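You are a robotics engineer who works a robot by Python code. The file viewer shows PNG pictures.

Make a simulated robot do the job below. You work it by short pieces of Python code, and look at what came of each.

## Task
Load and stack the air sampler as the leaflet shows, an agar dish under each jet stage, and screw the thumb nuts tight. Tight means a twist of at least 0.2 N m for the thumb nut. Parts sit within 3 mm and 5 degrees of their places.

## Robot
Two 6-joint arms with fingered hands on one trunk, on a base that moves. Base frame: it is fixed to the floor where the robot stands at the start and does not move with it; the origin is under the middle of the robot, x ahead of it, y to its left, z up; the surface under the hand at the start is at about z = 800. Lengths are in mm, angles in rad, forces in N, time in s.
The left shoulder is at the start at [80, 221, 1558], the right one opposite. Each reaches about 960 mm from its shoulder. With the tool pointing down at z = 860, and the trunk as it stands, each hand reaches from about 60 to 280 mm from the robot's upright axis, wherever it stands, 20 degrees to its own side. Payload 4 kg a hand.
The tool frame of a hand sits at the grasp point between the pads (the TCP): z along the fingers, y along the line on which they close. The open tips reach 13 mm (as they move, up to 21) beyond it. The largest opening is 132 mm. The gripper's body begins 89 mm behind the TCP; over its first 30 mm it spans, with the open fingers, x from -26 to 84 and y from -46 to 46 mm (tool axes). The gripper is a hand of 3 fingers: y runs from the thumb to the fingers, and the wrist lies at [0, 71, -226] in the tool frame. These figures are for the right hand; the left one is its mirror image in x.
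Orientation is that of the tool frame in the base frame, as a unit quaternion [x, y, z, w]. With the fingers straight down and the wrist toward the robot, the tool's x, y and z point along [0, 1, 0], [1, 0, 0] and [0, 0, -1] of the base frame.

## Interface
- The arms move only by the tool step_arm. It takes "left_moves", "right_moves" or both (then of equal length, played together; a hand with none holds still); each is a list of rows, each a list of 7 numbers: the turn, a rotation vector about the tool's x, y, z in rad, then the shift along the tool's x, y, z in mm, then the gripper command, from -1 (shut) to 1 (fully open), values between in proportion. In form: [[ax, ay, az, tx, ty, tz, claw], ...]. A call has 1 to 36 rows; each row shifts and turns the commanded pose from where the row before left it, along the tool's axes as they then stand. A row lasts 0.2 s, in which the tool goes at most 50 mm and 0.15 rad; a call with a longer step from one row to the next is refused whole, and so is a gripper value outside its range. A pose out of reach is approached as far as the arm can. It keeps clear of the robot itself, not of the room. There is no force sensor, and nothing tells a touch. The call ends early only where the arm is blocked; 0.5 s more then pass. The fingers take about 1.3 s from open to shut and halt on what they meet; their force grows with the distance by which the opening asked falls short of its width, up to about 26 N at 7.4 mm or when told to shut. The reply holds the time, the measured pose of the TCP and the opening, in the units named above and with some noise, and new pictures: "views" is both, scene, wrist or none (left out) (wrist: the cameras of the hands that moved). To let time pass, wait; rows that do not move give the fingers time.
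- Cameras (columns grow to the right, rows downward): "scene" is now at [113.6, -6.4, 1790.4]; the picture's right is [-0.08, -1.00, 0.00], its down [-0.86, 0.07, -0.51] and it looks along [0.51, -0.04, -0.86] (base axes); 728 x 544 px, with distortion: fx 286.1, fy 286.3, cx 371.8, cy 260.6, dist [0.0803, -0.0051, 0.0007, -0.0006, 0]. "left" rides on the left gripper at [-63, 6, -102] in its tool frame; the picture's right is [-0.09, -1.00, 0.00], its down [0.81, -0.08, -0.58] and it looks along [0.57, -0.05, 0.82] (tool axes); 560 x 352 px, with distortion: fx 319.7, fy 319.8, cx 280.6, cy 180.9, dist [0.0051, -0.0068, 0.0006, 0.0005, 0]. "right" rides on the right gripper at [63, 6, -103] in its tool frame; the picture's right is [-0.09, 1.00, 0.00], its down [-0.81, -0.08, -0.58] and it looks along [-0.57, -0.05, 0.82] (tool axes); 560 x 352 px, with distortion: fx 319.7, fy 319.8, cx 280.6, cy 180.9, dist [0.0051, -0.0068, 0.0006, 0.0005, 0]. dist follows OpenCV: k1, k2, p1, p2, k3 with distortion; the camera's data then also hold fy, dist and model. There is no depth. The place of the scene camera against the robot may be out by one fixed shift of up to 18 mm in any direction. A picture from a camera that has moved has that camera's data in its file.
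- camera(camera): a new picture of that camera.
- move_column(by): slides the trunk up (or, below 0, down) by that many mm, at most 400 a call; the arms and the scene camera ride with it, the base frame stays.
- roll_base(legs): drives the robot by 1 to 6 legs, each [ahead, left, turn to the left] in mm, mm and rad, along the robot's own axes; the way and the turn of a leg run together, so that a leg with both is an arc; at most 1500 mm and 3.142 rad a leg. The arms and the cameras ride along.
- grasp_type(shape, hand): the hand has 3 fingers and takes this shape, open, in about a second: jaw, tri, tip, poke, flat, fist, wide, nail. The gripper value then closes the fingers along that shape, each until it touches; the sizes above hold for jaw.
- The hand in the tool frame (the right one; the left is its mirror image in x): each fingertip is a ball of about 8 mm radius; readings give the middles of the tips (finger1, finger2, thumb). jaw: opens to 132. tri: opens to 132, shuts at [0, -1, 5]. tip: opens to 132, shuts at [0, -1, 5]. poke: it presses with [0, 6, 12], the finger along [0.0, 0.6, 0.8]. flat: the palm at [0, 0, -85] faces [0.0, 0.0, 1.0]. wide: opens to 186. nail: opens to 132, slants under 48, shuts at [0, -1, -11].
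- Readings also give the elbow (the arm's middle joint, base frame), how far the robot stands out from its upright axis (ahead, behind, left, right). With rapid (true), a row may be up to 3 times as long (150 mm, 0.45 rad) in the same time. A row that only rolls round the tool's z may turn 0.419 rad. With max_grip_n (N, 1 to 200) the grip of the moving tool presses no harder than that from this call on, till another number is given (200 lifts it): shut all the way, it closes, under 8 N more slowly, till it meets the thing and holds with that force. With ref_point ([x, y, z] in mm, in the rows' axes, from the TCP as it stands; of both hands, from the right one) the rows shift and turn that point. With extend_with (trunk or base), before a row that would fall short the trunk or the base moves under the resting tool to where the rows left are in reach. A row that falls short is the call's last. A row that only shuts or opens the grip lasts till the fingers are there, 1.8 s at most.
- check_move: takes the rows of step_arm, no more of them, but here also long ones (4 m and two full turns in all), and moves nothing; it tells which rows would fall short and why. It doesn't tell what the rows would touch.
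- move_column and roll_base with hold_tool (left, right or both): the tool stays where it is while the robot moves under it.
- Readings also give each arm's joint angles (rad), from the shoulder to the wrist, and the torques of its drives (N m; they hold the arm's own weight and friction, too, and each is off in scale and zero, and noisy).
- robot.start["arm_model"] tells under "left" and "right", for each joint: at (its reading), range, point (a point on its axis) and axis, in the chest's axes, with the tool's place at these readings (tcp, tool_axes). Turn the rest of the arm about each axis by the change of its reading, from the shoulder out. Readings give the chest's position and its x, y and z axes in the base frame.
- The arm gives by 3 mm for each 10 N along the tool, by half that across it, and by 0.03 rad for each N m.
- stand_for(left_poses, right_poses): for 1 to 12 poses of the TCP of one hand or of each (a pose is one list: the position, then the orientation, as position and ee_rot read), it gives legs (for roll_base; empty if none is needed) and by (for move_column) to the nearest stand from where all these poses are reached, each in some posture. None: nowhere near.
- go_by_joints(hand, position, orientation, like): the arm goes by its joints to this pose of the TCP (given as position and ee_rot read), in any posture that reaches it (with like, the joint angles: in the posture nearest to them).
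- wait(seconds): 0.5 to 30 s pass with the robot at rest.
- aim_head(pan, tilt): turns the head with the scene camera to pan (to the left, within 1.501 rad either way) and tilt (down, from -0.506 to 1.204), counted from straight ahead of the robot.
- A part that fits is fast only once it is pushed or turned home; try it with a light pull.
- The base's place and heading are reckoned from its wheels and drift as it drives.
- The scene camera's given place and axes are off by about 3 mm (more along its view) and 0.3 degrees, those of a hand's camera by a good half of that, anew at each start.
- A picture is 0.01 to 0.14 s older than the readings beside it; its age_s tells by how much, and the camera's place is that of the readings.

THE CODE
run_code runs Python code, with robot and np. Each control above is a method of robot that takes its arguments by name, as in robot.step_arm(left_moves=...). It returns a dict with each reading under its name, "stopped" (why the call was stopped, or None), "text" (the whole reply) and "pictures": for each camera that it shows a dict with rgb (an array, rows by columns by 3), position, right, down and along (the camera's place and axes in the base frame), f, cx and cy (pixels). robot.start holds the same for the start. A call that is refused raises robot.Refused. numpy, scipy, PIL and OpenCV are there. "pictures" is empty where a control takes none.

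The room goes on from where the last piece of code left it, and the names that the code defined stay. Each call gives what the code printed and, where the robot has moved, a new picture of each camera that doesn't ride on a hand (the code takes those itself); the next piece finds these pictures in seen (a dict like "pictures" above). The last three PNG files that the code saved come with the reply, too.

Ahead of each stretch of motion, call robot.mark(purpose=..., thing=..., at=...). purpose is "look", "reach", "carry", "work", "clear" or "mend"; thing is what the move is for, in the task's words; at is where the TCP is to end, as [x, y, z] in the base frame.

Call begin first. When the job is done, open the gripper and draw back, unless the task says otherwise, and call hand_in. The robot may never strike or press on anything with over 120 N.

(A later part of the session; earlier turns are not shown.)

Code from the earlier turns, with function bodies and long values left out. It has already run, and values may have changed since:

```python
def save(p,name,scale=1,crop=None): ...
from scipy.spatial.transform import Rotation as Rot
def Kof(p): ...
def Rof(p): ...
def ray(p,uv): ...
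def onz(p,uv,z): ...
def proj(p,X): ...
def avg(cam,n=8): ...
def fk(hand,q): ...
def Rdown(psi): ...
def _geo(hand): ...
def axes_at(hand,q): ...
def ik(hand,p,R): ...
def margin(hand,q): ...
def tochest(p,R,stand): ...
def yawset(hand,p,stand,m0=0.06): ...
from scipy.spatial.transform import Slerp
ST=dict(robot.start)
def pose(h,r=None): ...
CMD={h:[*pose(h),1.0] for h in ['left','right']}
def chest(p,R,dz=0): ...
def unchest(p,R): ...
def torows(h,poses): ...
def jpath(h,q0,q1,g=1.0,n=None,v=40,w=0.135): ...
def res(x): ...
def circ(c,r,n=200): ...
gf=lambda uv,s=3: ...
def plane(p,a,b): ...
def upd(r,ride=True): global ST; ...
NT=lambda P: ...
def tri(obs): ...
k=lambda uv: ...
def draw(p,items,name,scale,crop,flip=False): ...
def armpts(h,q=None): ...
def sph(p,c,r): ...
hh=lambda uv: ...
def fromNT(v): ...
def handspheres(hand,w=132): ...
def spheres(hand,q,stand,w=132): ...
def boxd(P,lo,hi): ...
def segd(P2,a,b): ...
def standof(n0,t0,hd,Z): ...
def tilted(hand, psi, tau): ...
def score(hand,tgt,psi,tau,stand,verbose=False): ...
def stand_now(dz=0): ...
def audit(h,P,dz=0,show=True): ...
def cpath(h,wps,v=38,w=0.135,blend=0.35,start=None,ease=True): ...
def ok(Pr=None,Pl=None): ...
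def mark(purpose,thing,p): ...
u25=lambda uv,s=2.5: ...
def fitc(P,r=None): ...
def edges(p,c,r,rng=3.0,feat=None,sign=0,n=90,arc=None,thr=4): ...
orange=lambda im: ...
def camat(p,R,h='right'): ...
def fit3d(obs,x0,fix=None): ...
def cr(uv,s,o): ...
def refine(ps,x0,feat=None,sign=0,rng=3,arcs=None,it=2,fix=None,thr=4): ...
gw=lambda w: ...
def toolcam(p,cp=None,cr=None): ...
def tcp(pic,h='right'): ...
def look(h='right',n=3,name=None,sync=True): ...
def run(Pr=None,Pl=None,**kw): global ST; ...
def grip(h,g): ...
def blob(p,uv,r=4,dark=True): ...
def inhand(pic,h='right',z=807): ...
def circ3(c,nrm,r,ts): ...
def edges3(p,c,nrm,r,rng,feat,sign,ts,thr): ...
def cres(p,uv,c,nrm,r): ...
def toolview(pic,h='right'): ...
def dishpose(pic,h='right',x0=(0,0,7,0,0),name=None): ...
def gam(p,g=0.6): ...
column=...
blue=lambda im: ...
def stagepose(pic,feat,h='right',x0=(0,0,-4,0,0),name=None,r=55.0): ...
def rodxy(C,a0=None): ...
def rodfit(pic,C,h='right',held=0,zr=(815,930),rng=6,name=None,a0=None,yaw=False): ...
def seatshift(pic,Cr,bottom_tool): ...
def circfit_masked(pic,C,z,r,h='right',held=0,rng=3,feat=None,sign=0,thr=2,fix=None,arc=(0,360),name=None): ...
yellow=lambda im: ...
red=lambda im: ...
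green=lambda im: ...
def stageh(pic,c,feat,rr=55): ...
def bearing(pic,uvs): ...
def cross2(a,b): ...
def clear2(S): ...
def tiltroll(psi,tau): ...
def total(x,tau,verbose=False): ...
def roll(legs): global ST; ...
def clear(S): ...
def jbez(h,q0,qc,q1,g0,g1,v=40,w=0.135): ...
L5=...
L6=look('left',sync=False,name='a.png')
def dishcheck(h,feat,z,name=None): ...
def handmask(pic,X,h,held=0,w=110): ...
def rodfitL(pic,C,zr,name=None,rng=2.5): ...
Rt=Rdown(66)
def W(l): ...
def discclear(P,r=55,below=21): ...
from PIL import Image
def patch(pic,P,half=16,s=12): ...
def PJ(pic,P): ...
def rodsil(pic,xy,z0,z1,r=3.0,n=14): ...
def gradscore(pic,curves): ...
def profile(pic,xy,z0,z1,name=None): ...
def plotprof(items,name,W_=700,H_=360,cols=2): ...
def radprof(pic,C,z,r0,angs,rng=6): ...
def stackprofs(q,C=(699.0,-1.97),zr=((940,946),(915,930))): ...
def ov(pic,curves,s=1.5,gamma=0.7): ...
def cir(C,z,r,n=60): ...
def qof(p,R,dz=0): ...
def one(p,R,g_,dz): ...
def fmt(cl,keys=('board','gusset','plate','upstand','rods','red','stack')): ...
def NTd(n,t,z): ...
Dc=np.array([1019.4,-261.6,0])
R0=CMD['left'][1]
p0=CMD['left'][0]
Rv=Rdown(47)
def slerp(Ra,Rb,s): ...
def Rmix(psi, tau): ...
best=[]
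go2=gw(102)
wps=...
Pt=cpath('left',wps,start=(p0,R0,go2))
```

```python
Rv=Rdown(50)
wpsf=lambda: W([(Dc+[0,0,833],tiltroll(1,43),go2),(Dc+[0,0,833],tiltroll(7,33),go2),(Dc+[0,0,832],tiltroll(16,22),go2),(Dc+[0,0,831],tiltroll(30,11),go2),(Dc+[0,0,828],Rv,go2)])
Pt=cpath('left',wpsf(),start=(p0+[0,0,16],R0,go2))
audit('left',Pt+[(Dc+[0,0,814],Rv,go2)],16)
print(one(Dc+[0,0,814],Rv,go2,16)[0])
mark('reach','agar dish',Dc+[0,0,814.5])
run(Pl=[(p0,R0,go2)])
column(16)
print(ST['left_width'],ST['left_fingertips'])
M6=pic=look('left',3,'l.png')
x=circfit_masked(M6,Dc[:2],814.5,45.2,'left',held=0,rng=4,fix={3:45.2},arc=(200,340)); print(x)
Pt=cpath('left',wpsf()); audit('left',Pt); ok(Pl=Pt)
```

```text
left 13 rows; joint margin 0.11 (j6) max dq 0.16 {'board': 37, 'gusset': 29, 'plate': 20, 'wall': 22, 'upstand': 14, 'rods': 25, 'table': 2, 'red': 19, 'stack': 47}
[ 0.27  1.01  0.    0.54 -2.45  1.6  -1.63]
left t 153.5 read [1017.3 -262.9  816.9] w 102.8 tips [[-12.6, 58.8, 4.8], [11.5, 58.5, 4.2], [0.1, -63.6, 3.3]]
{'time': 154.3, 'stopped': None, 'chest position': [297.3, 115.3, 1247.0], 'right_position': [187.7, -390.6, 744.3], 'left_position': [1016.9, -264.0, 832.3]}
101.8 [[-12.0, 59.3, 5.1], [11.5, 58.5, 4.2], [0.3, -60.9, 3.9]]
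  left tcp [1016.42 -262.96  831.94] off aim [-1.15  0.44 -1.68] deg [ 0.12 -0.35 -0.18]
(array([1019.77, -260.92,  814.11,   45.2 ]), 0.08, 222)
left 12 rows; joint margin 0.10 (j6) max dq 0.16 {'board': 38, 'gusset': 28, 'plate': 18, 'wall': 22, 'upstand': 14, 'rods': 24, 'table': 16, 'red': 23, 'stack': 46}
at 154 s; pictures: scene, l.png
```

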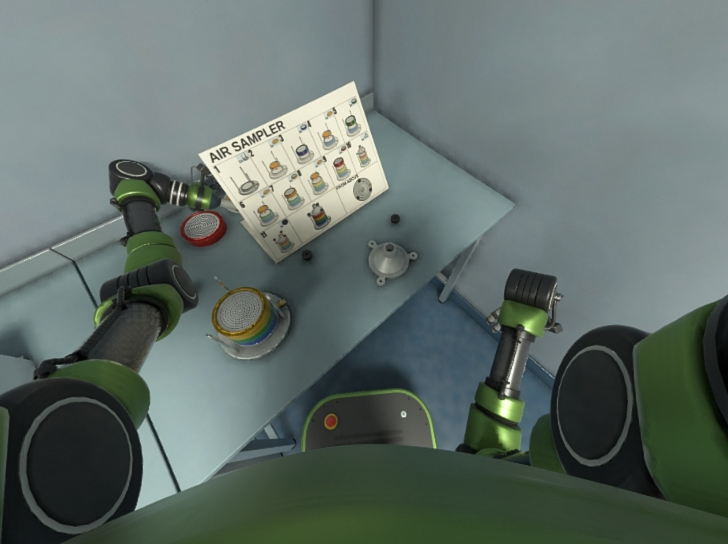

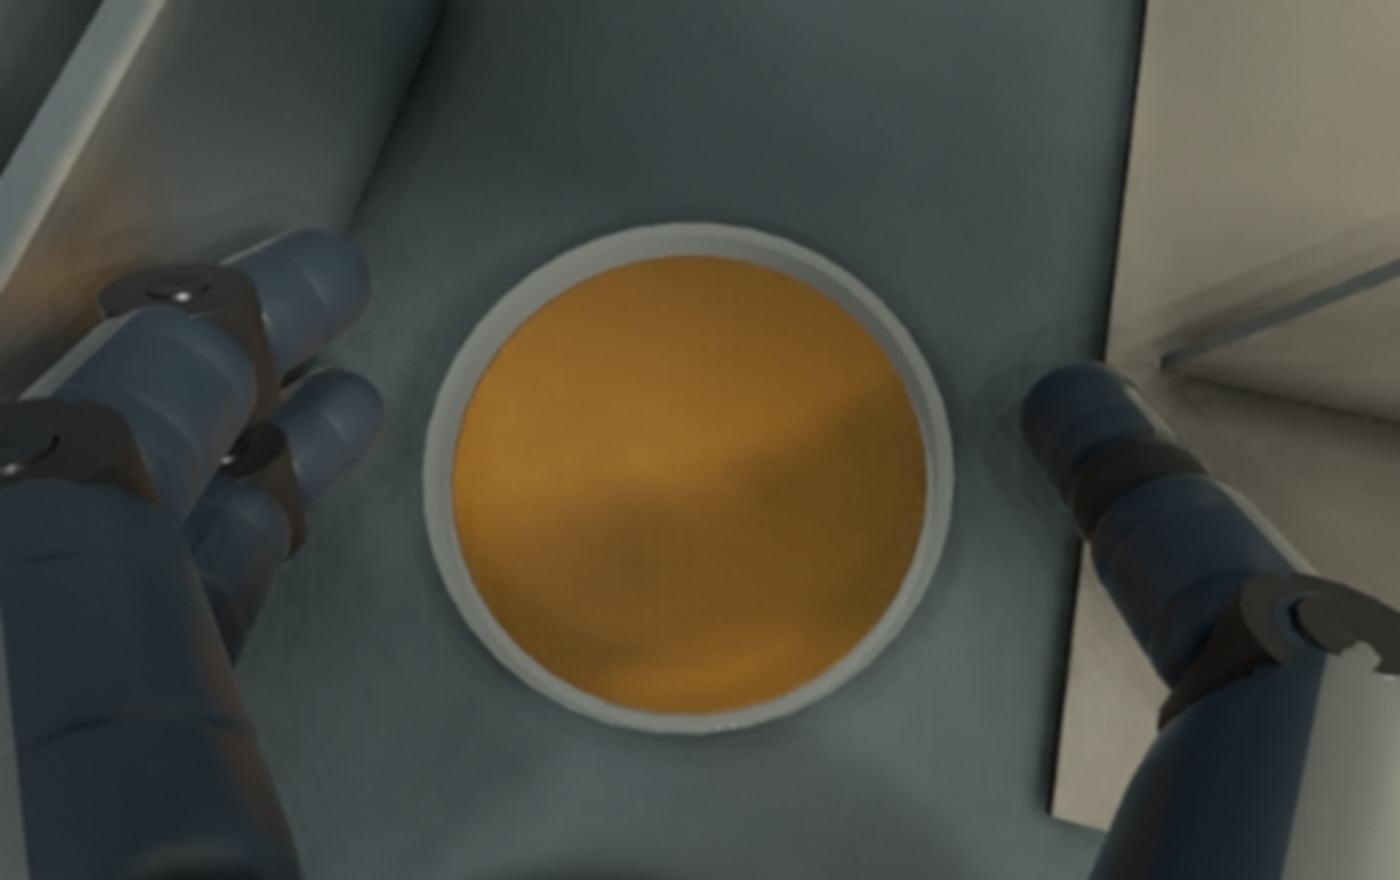

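```python
Dc=np.array([1019.7,-261.1,0])
Pt=cpath('left',wpsf())
run(Pl=Pt)
print(ST['chest position'],ST['left_joint angles'],ST['left_elbow'])
M7=pic=look('left',4,'l.png')
c,nrm=dishpose(pic,'left',x0=(0,0,20,0,0),name='g.png')[:2]
p,R=tcp(pic,'left'); print('agar centre',p+R@c, c)
```

```text
left t 157.2 read [1020.6 -262.5  828.7] w 101.8 tips [[-12.0, 59.3, 5.1], [11.5, 58.5, 4.2], [0.3, -60.9, 3.9]]
[297.3, 114.7, 1246.4] [0.278, 0.974, 0.0, 0.675, 0.703, -1.676, 1.56] [788.9, -0.8, 1064.3]
  left tcp [1021.36 -261.02  828.04] off aim [1.66 0.08 0.04] deg [-0.15 -0.08 -0.38]
  agar centre in tool [ 1.95  0.44 20.35] tilt deg [-0.88  0.23] n 120 res 0.12 bottom centre [ 1.84  0.47 27.35]
agar centre [1020.19 -259.47  807.68] [ 1.95  0.44 20.35]
at 157 s; pictures: scene, l.png, g.png
```

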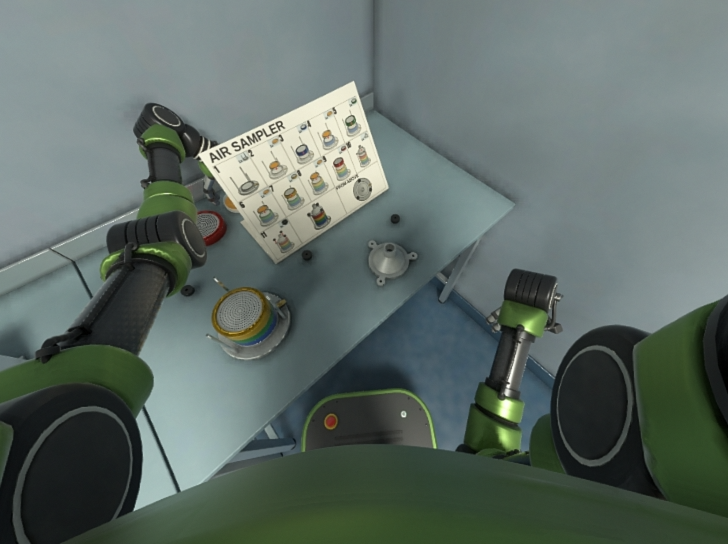

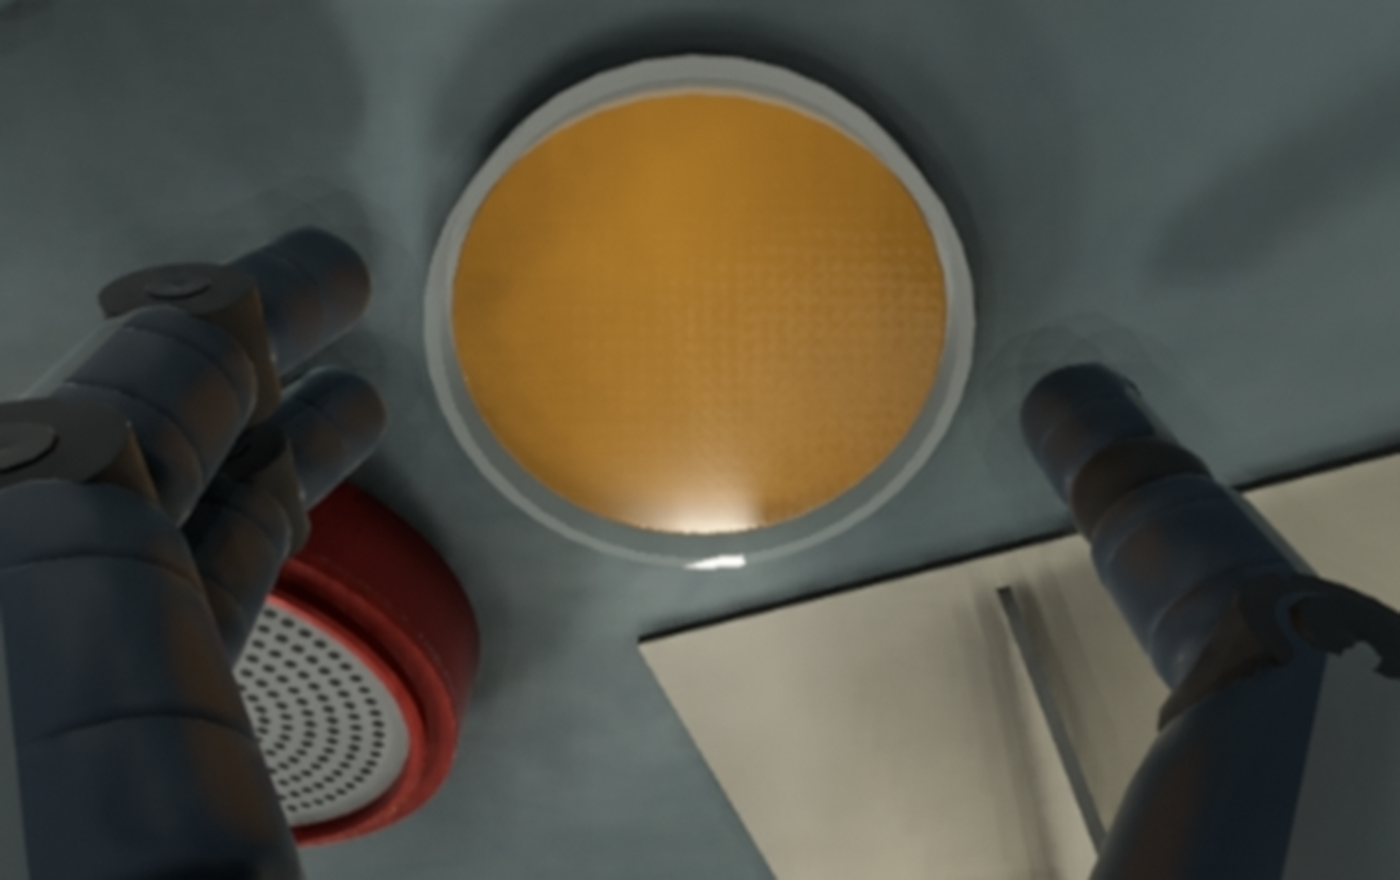

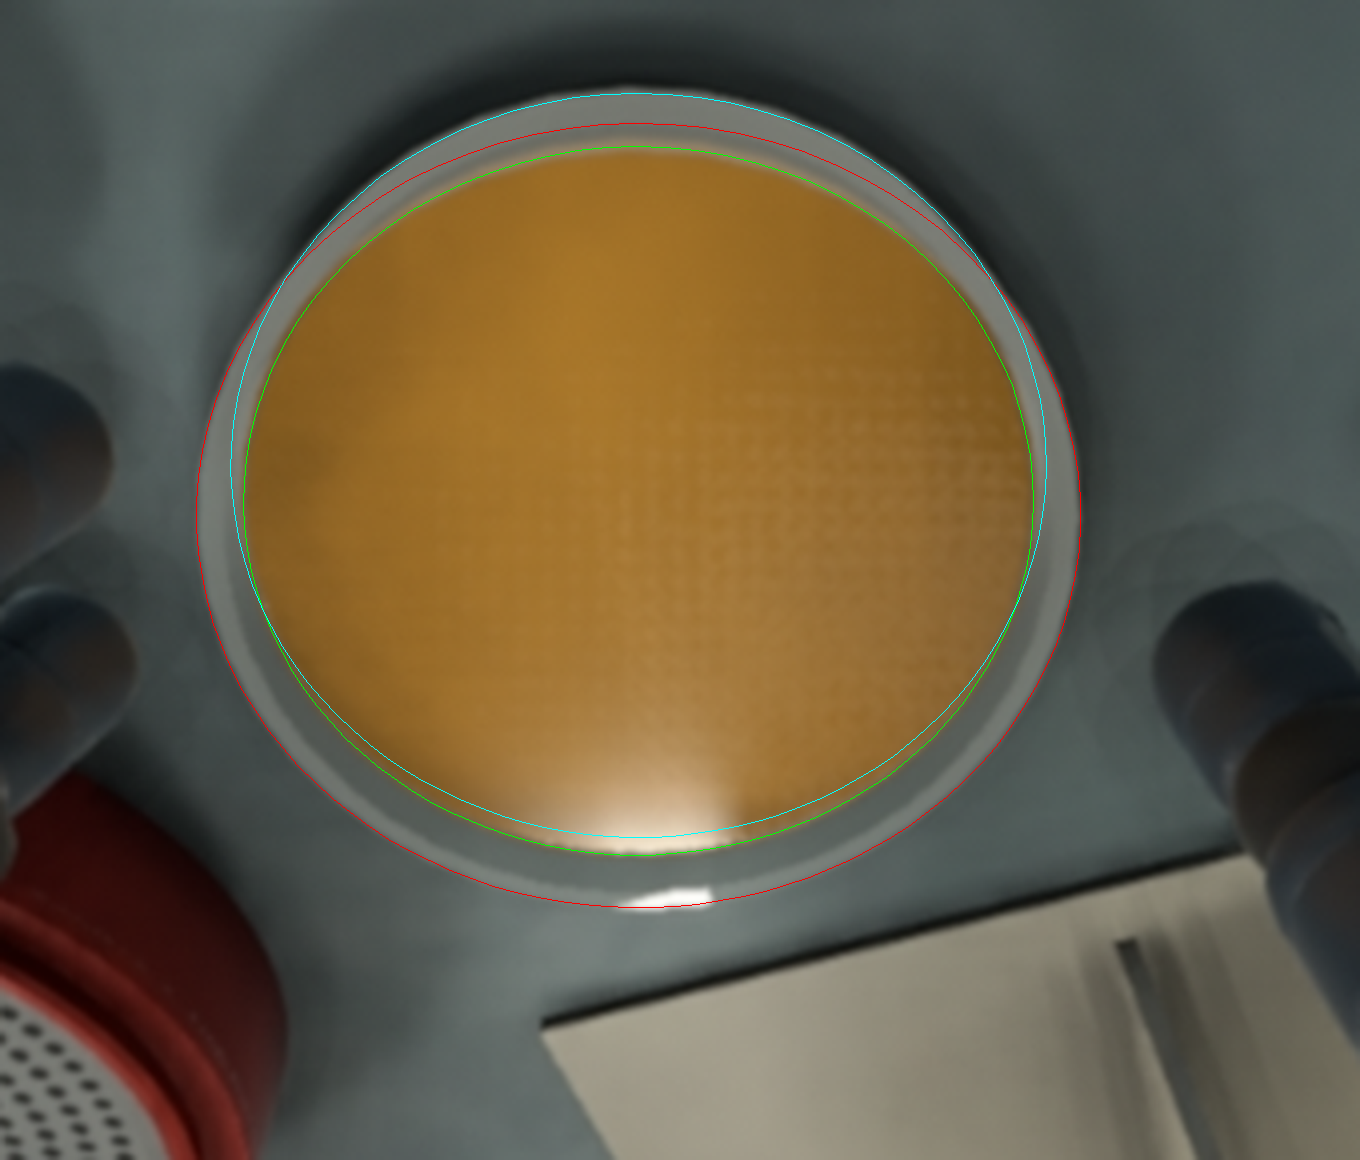

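```python
dishpose(L5,'left'); dishpose(L6,'left')
t=np.array([1020.3,-259.6,814.2])
P=cpath('left',W([(t+[0,0,7],Rv,go2,8),(t,Rv,go2,6)]))
run(Pl=P+[(t,Rv,gw(84))])
M8=pic=look('left',4,'l.png',sync=False)
c,nrm=dishpose(pic,'left')[:2]
p,R=tcp(pic,'left'); print('agar centre',p+R@c)
```

```text
agar centre in tool [ 0.88 -1.87  6.25] tilt deg [-1.26 -0.15] n 117 res 0.15 bottom centre [ 0.73 -1.88 13.25]
  agar centre in tool [ 0.83 -1.87  6.17] tilt deg [-1.44 -0.11] n 110 res 0.13 bottom centre [ 0.65 -1.89 13.17]
left t 159.7 read [1020.1 -260.2  815.2] w 83.5 tips [[-12.0, 49.8, 5.3], [12.5, 49.9, 4.5], [1.1, -50.6, 3.4]]
  left tcp [1020.13 -259.32  814.05] off aim [-0.17  0.28 -0.15] deg [0.36 0.13 0.18]
  agar centre in tool [0.55 0.15 6.67] tilt deg [-1.3   0.01] n 115 res 0.14 bottom centre [ 0.39  0.15 13.67]
agar centre [1019.78 -258.81  807.38]
at 160 s; pictures: scene, l.png
```

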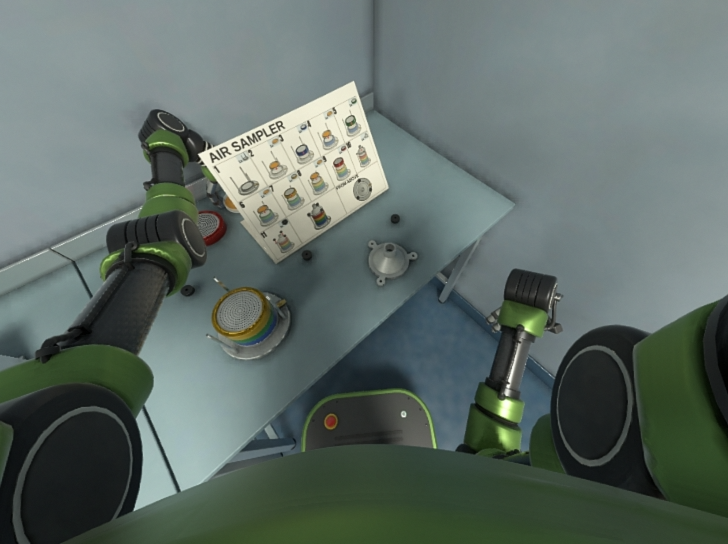

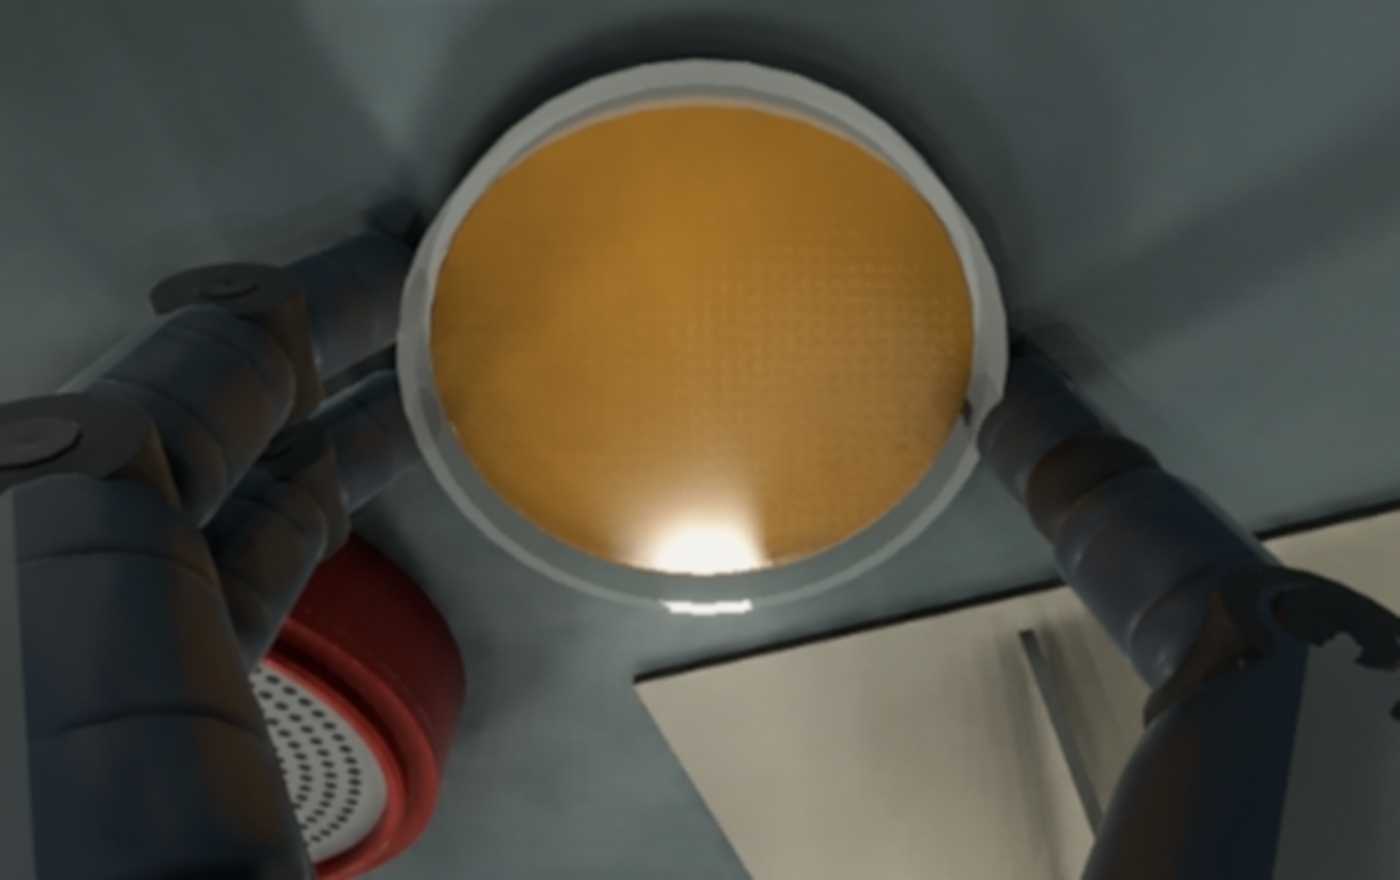

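```python
def okdz(h,P,dz):
    "check poses meant for a trunk dz higher than now"
    Q=[(p-np.array([0,0,dz]),R,g_) for p,R,g_ in P]
    return ok(Pl=Q) if h=='left' else ok(Pr=Q)
gD=gw(84)
for dz in (215,230):
    st=(t+[0,0,26+dz],Rv,gD)
    P=cpath('left',W([(fromNT([1015,150,1060]),Rdown(70),gD),(fromNT([850,178,995]),Rdown(70),gD),([699.3,-1.2,978],Rt,gD),([699.3,-1.2,930],Rt,gD,20)]),start=st)
    print(dz); audit('left',P,dz); okdz('left',[st]+P,dz)
    for psi in (75,85,95,105):
        r=one([1018.5,-128.6,818],Rdown(psi),gw(122),dz); print(psi,None if r is None else (np.round(r[0],2),fmt(r[2],('board','upstand','rods','nut1'))))
```

```text
215
left 18 rows; joint margin 0.11 (j6) max dq 0.18 {'board': 48, 'wall': 25, 'rods': 16, 'stack': 14}
75 (array([ 0.45,  0.71,  0.  ,  0.49,  0.75, -1.17,  1.47]), 'boa102 ups66 rod160 nut126')
85 (array([ 0.44,  0.63,  0.  ,  0.64,  0.73, -1.11,  1.66]), 'boa101 ups67 rod143 nut116')
95 (array([ 0.43,  0.57,  0.  ,  0.75,  0.69, -1.02,  1.84]), 'boa100 ups69 rod131 nut108')
105 (array([ 0.42,  0.52,  0.  ,  0.82,  0.63, -0.93,  2.04]), 'boa94 ups68 rod121 nut103')
230
left 18 rows; joint margin 0.14 (j6) max dq 0.17 {'board': 48, 'wall': 25, 'rods': 16, 'stack': 14}
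75 None
85 (array([ 0.44,  0.68,  0.  ,  0.51,  0.77, -1.04,  1.59]), 'boa101 ups67 rod160 nut116')
95 (array([ 0.43,  0.6 ,  0.  ,  0.64,  0.72, -0.97,  1.79]), 'boa100 ups69 rod144 nut109')
105 (array([ 0.42,  0.55,  0.  ,  0.73,  0.66, -0.88,  1.99]), 'boa94 ups68 rod133 nut103')
at 160 s; pictures: scene
```

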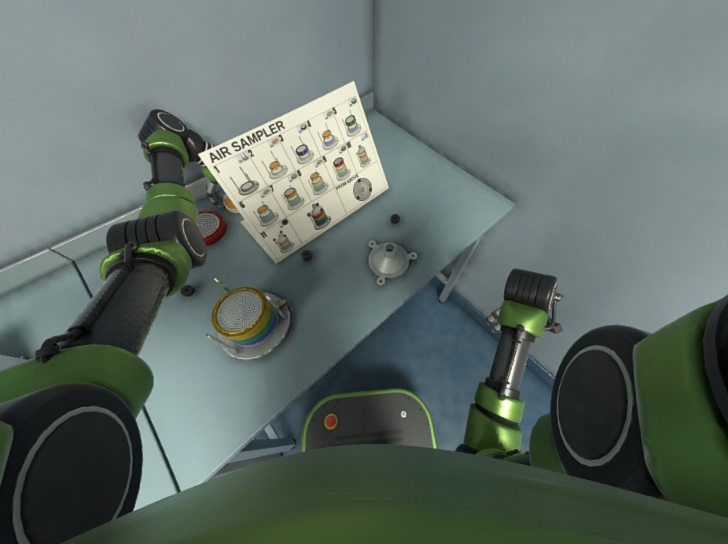

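```python
mark('carry','agar dish',[699.3,-1.2,915])
p0=CMD['left'][0]
P=cpath('left',W([(p0+[-1,2,26],Rv,gD,12)]))
run(Pl=P)
M9=pic=look('left',3)
c,nrm=dishpose(pic,'left')[:2]
assert abs(c[2]-6.7)<1.5 and np.hypot(c[0],c[1])<3
column(230)
M10=pic=look('left',3,'l.png')
c,nrm=dishpose(pic,'left')[:2]
print(ST['chest position'])
```

```text
left t 160.9 read [1018.5 -258.   839.4] w 84.3 tips [[-12.0, 49.8, 5.3], [12.5, 49.9, 4.5], [-0.3, -51.8, 3.8]]
  left tcp [1018.88 -258.5   839.78] off aim [-0.42 -0.9  -0.42] deg [0.22 0.27 0.2 ]
  agar centre in tool [ 0.54 -0.45  6.53] tilt deg [-1.3  -0.04] n 113 res 0.15 bottom centre [ 0.38 -0.45 13.53]
{'time': 164.6, 'stopped': None, 'chest position': [298.4, 115.0, 1475.8], 'right_position': [188.4, -391.8, 974.3], 'left_position': [1018.5, -258.4, 1069.0]}
  left tcp [1018.17 -257.76 1069.03] off aim [-0.71  0.74 -0.75] deg [ 0.06  0.02 -0.04]
  agar centre in tool [ 0.66 -0.5   6.85] tilt deg [-1.03 -0.2 ] n 120 res 0.15 bottom centre [ 0.53 -0.53 13.85]
[298.4, 115.0, 1475.8]
at 165 s; pictures: scene, l.png
```

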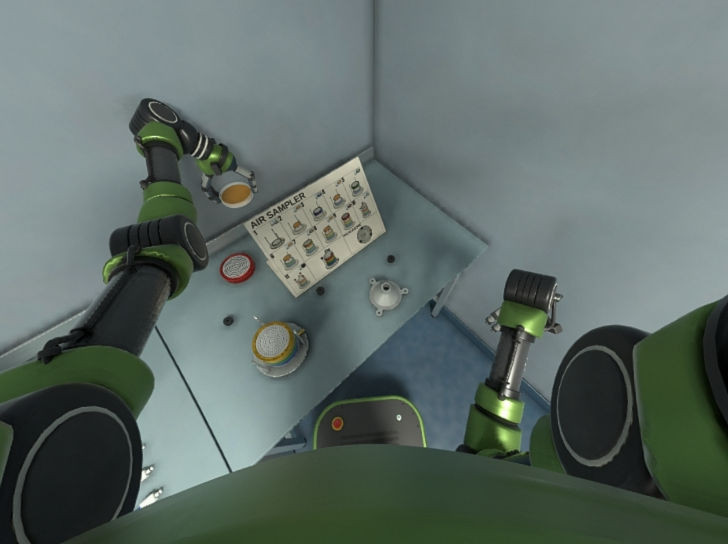

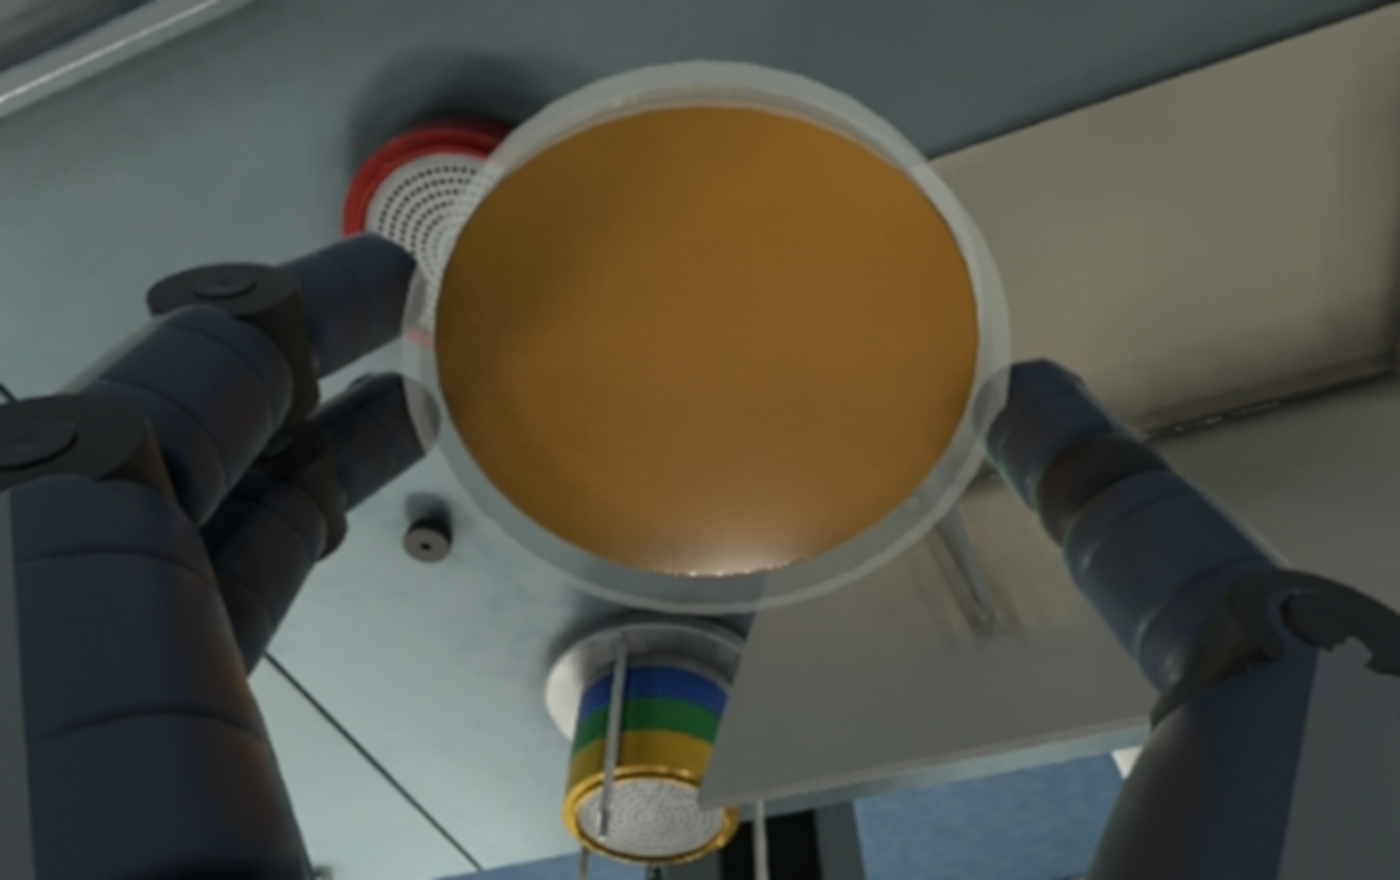

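```python
tg=np.array([699.3,-1.0,0])-Rt@np.array([0.5,-0.5,0]); tg[2]=928
P=cpath('left',W([(fromNT([1018,150,1058]),Rdown(70),gD),(fromNT([850,178,995]),Rdown(70),gD),([tg[0],tg[1],980],Rt,gD),([tg[0],tg[1],950],Rt,gD,22),(tg,Rt,gD,13)]))
audit('left',P); ok(Pl=P); print(discclear(P,45,14))
assert discclear(P,45,14)>10
run(Pl=P)
r=dishcheck('left',yellow,899,'g.png'); print(r)
```

```text
left 19 rows; joint margin 0.14 (j6) max dq 0.16 {'board': 48, 'wall': 26, 'rods': 16, 'stack': 12}
16.15328607291268
left t 169.4 read [699.6  -1.4 928.2] w 84.3 tips [[-12.0, 49.8, 5.3], [12.5, 49.9, 4.5], [-0.3, -51.8, 3.8]]
  left tcp [700.99  -1.19 929.15] off aim [ 1.02 -0.44  1.15] deg [-0.09 -0.2  -0.04]
  agar centre in tool [ 0.57 -0.57  6.79] tilt deg [-1.37  0.28] n 109 res 0.10 bottom centre [ 0.4  -0.54 13.79]
  dish bottom [700.45  -1.54 915.36] stage (array([699.53,  -0.99, 899.39,  55.  ]), 0.07, 57) shift [-0.64  0.42] above shoulder 16.0
({'position': array([ 760.6,  -21.2, 1031.9]), 'right': array([-0.32, -0.95,  0.  ]), 'down': array([-0.78,  0.26,  0.57]), 'along': array([-0.54,  0.18, -0.82]), 'f': 319.7, 'cx': 280.6, 'cy': 180.9, 'fy': 319.8, 'dist': array([ 0.01, -0.01,  0.  ,  0.  ,  0.  ]), 'model': 'radial', 'age_s': 0.027, 'rgb': array([[[131, 147, 145],
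        [131, 147, 145],
        [130, 146, 145],
        ...,
        [ 72,  85,  84],
        [ 72,  86,  85],
        [ 73,  86,  85]],

       [[131, 147, 145],
        [131, 147, 146],
        [130, 146, 145],
        ...,
        [ 72,  86,  85],
        [ 72,  85,  85],
        [ 73,  86,  85]],

       [[131, 147, 145],
        [131, 147, 145],
        [130, 146, 145],
        ...,
        [ 72,  86,  85],
        [ 72,  86,  85],
        [ 73,  86,  85]],

       ...,

       [[ 63,  69,  68],
        [ 63,  69,  67],
        [ 63,  69,  68],
        ...,
        [ 75,  80,  76],
        [ 74,  79,  76],
        [ 75,  80,  76]],

       [[ 63,  70,  69],
        [ 63,  69,  68],
        [ 63,  69,  68],
        ...,
        [ 74,  78,  75],
        [ 74,  79,  76],
        [ 74,  79,  76]],

       [[ 63,  69,  67],
        [ 63,  69,  68],
        [ 64,  70,  68],
        ...,
        [ 75,  79,  77],
        [ 75,  79,  76],
        [ 73,  78,  76]]], shape=(352, 560, 3), dtype=uint8)}, array([ -0.64,   0.42, -15.97]))
at 169 s; pictures: scene, g.png
```

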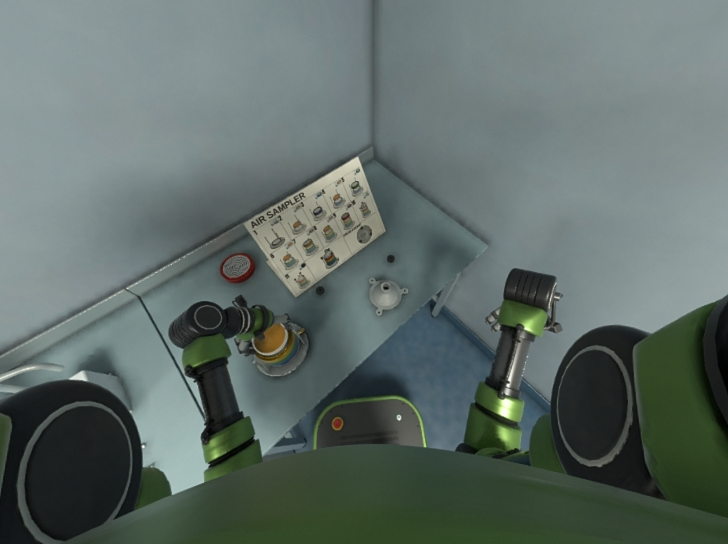

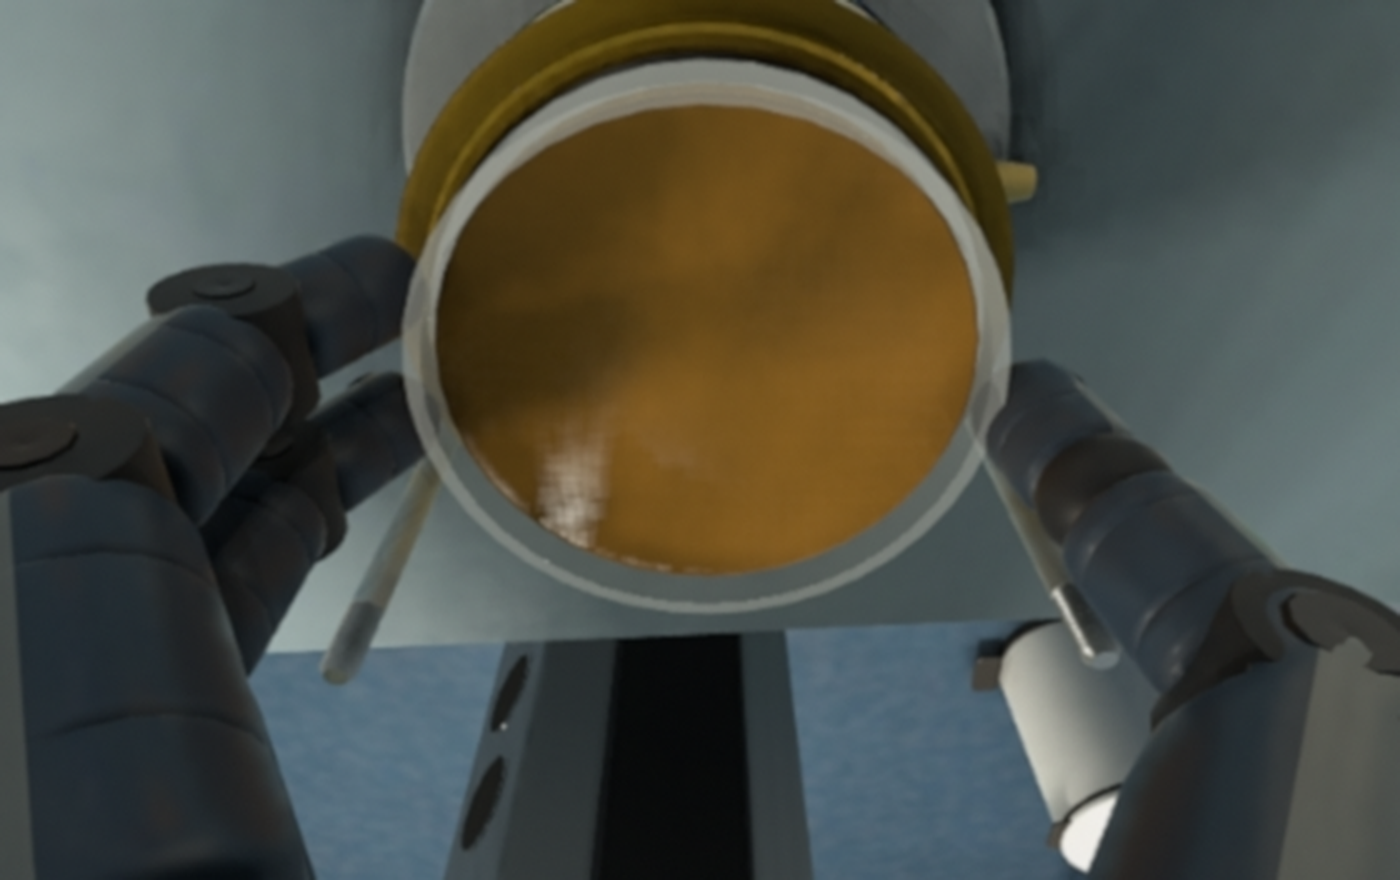

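```python
p0=CMD['left'][0]; t=p0+np.array([-0.64,0.42,-13.0])
P=cpath('left',W([(t+[0,0,7],Rt,gD,6),(t,Rt,gD,4)]))
run(Pl=P)
r=dishcheck('left',yellow,899,'g.png'); M11=r[0]
```

```text
left t 170.6 read [699.6  -2.8 915.1] w 84.3 tips [[-12.0, 49.8, 5.3], [12.5, 49.9, 4.5], [-0.3, -51.8, 3.8]]
  left tcp [699.38  -3.41 917.03] off aim [-0.96 -2.65  0.87] deg [-0.1  -0.13 -0.11]
  agar centre in tool [ 0.89 -0.4   6.4 ] tilt deg [-4.49 -0.14] n 115 res 0.15 bottom centre [ 0.34 -0.42 13.38]
  dish bottom [698.93  -3.68 903.65] stage (array([698.5 ,  -2.7 , 899.45,  55.  ]), 0.07, 62) shift [-0.16  0.86] above shoulder 4.2
at 171 s; pictures: scene, g.png
```

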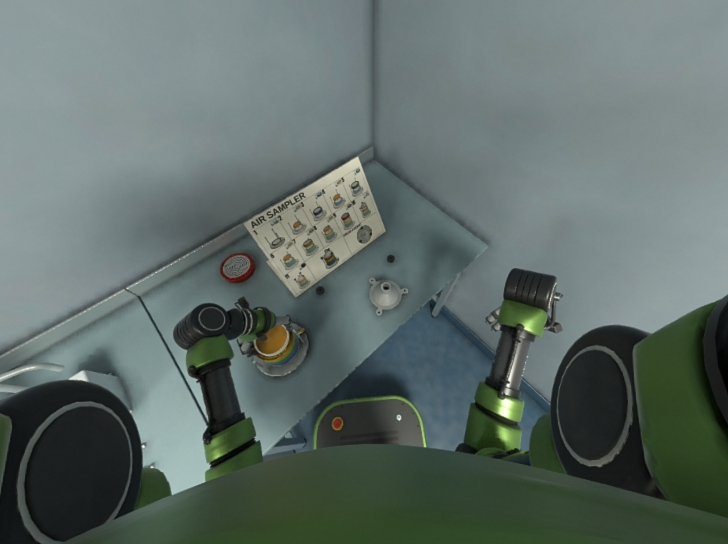

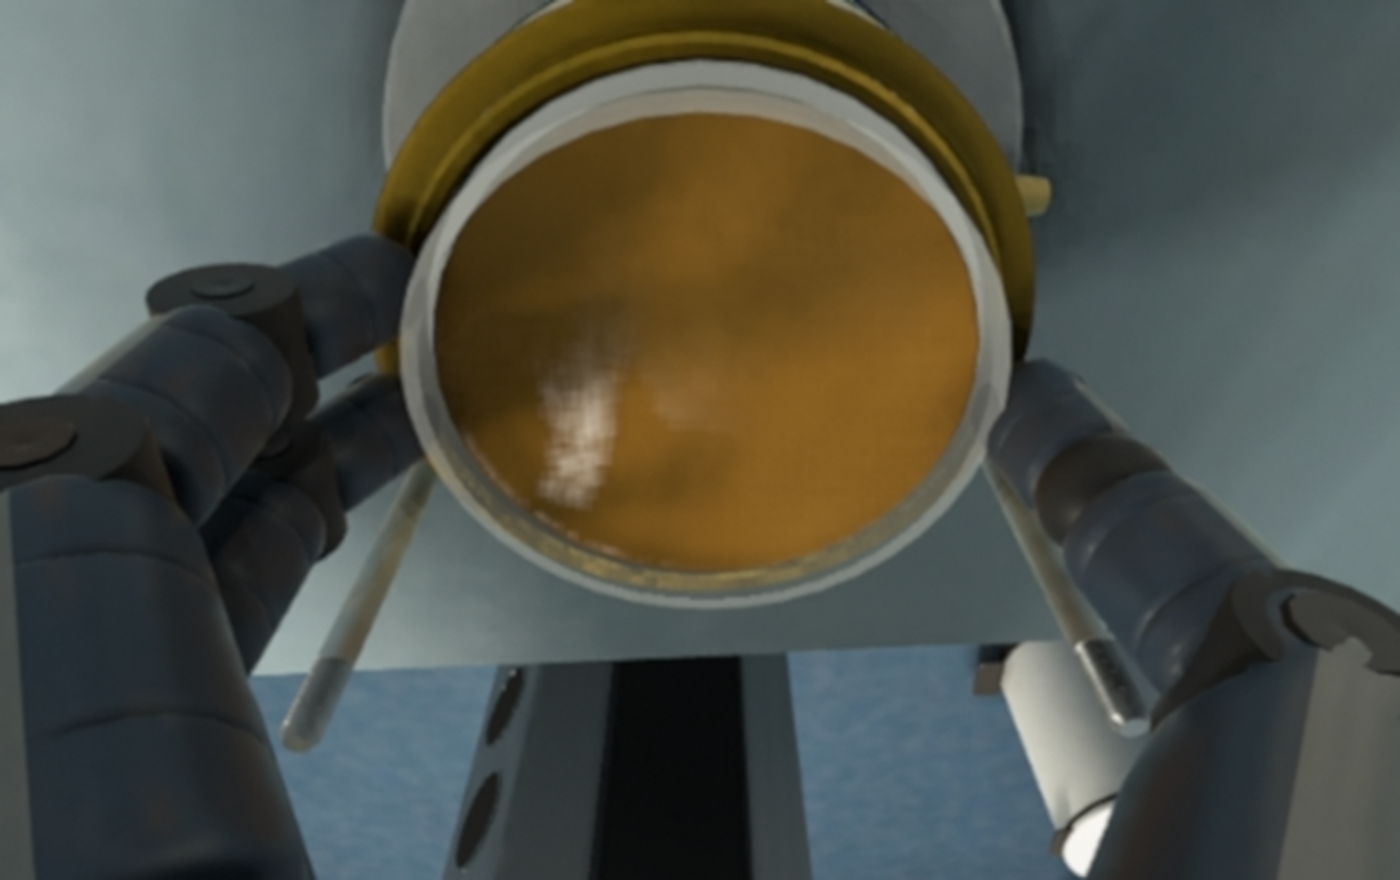

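```python
p0=CMD['left'][0]; t=p0+np.array([-0.85,1.05,-0.3])
run(Pl=[(p0+[-0.5,0.6,0.3],Rt,gD),(t,Rt,gD)])
r=dishcheck('left',yellow,899,'g.png'); M12=r[0]
```

```text
left t 171.6 read [698.5  -1.4 914.6] w 84.3 tips [[-11.0, 50.8, 4.3], [12.2, 50.7, 5.9], [-0.3, -51.8, 3.8]]
  left tcp [697.63  -1.72 914.57] off aim [-0.91  0.64 -2.16] deg [0.22 0.37 0.35]
  agar centre in tool [ 0.42 -0.56  4.39] tilt deg [-0.65  3.92] n 104 res 0.19 bottom centre [ 0.34 -0.09 11.37]
  dish bottom [697.21  -1.62 903.2 ] stage (array([697.83,  -1.86, 897.75,  55.  ]), 0.07, 62) shift [ 0.89 -0.36] above shoulder 5.5
at 172 s; pictures: scene, g.png
```

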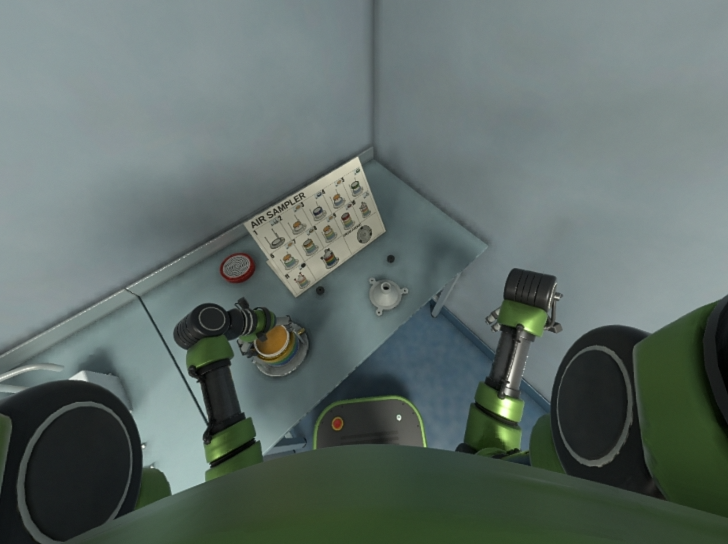

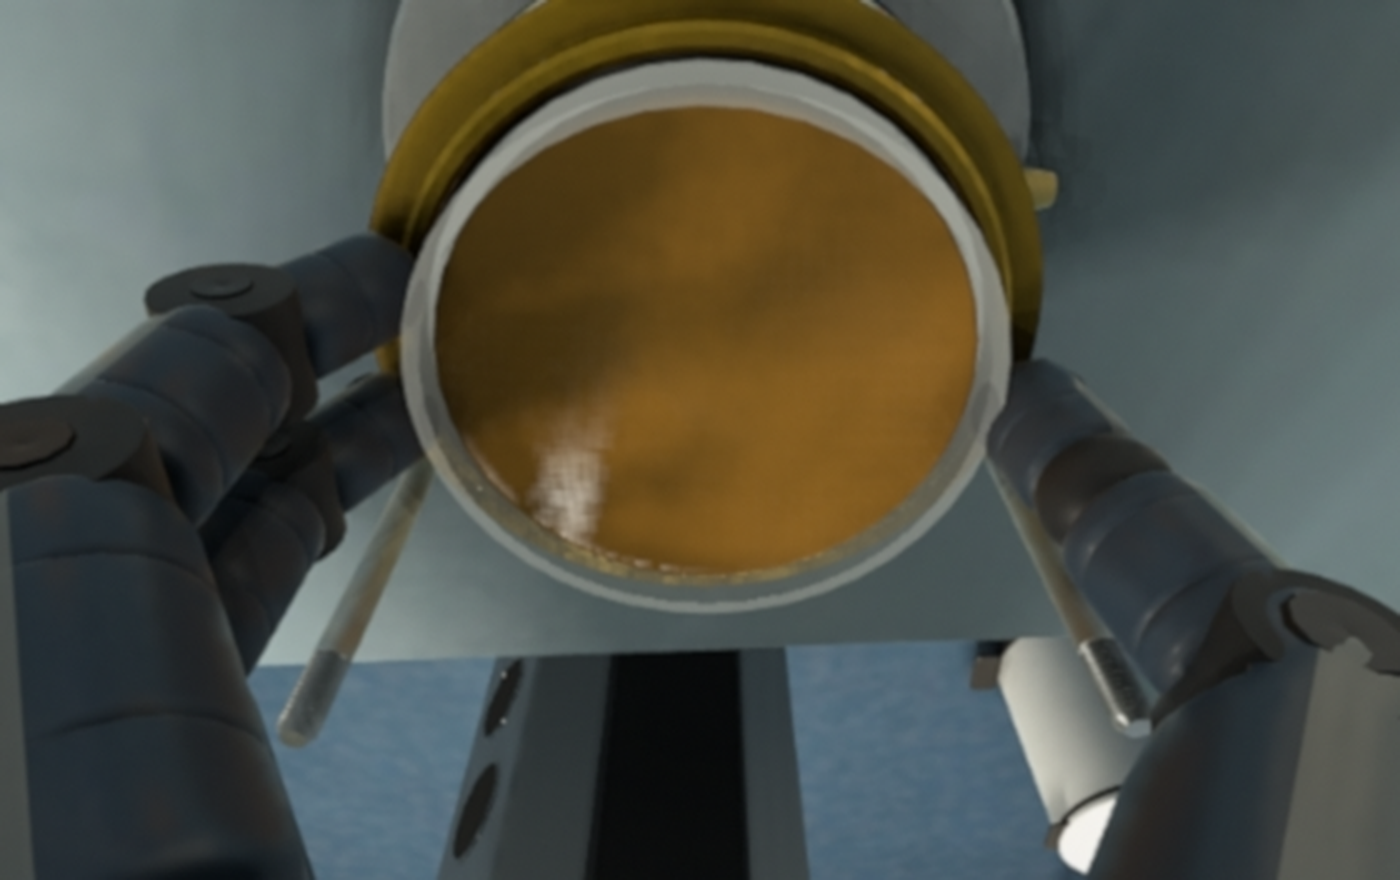

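```python
c,nrm=dishpose(M12,'left',x0=(0.6,-0.5,6.8,-0.02,0),name='g.png')[:2]
pic=look('left',8,sync=False)
c,nrm=dishpose(pic,'left',x0=(0.6,-0.5,6.8,-0.02,0))[:2]
# plain comparison of outlines with the picture in the air
def outline(pic):
    im=pic['rgb'].astype(float); o=orange(im) if callable(orange) else None
    return o
a=M10['rgb'].astype(float); b=pic['rgb'].astype(float)
oa,ob=orange(a),orange(b)
ma=(oa>0.5*np.median(oa[100:160,250:310])); mb=(ob>0.5*np.median(ob[100:160,250:310]))
vis=np.zeros(a.shape,np.uint8); vis[...,0]=ma*255; vis[...,1]=mb*255
Image.fromarray(vis[20:260,140:420]).resize((1120,960),Image.NEAREST).save('d.png')
```

```text
agar centre in tool [ 0.44 -0.59  4.5 ] tilt deg [-0.53  3.85] n 103 res 0.18 bottom centre [ 0.38 -0.12 11.49]
  left tcp [697.63  -1.72 914.57] off aim [ 0. -0.  0.] deg [-0. -0.  0.]
  agar centre in tool [ 0.43 -0.59  4.46] tilt deg [-0.55  3.9 ] n 103 res 0.17 bottom centre [ 0.36 -0.12 11.44]
at 172 s; pictures: g.png, d.png
```

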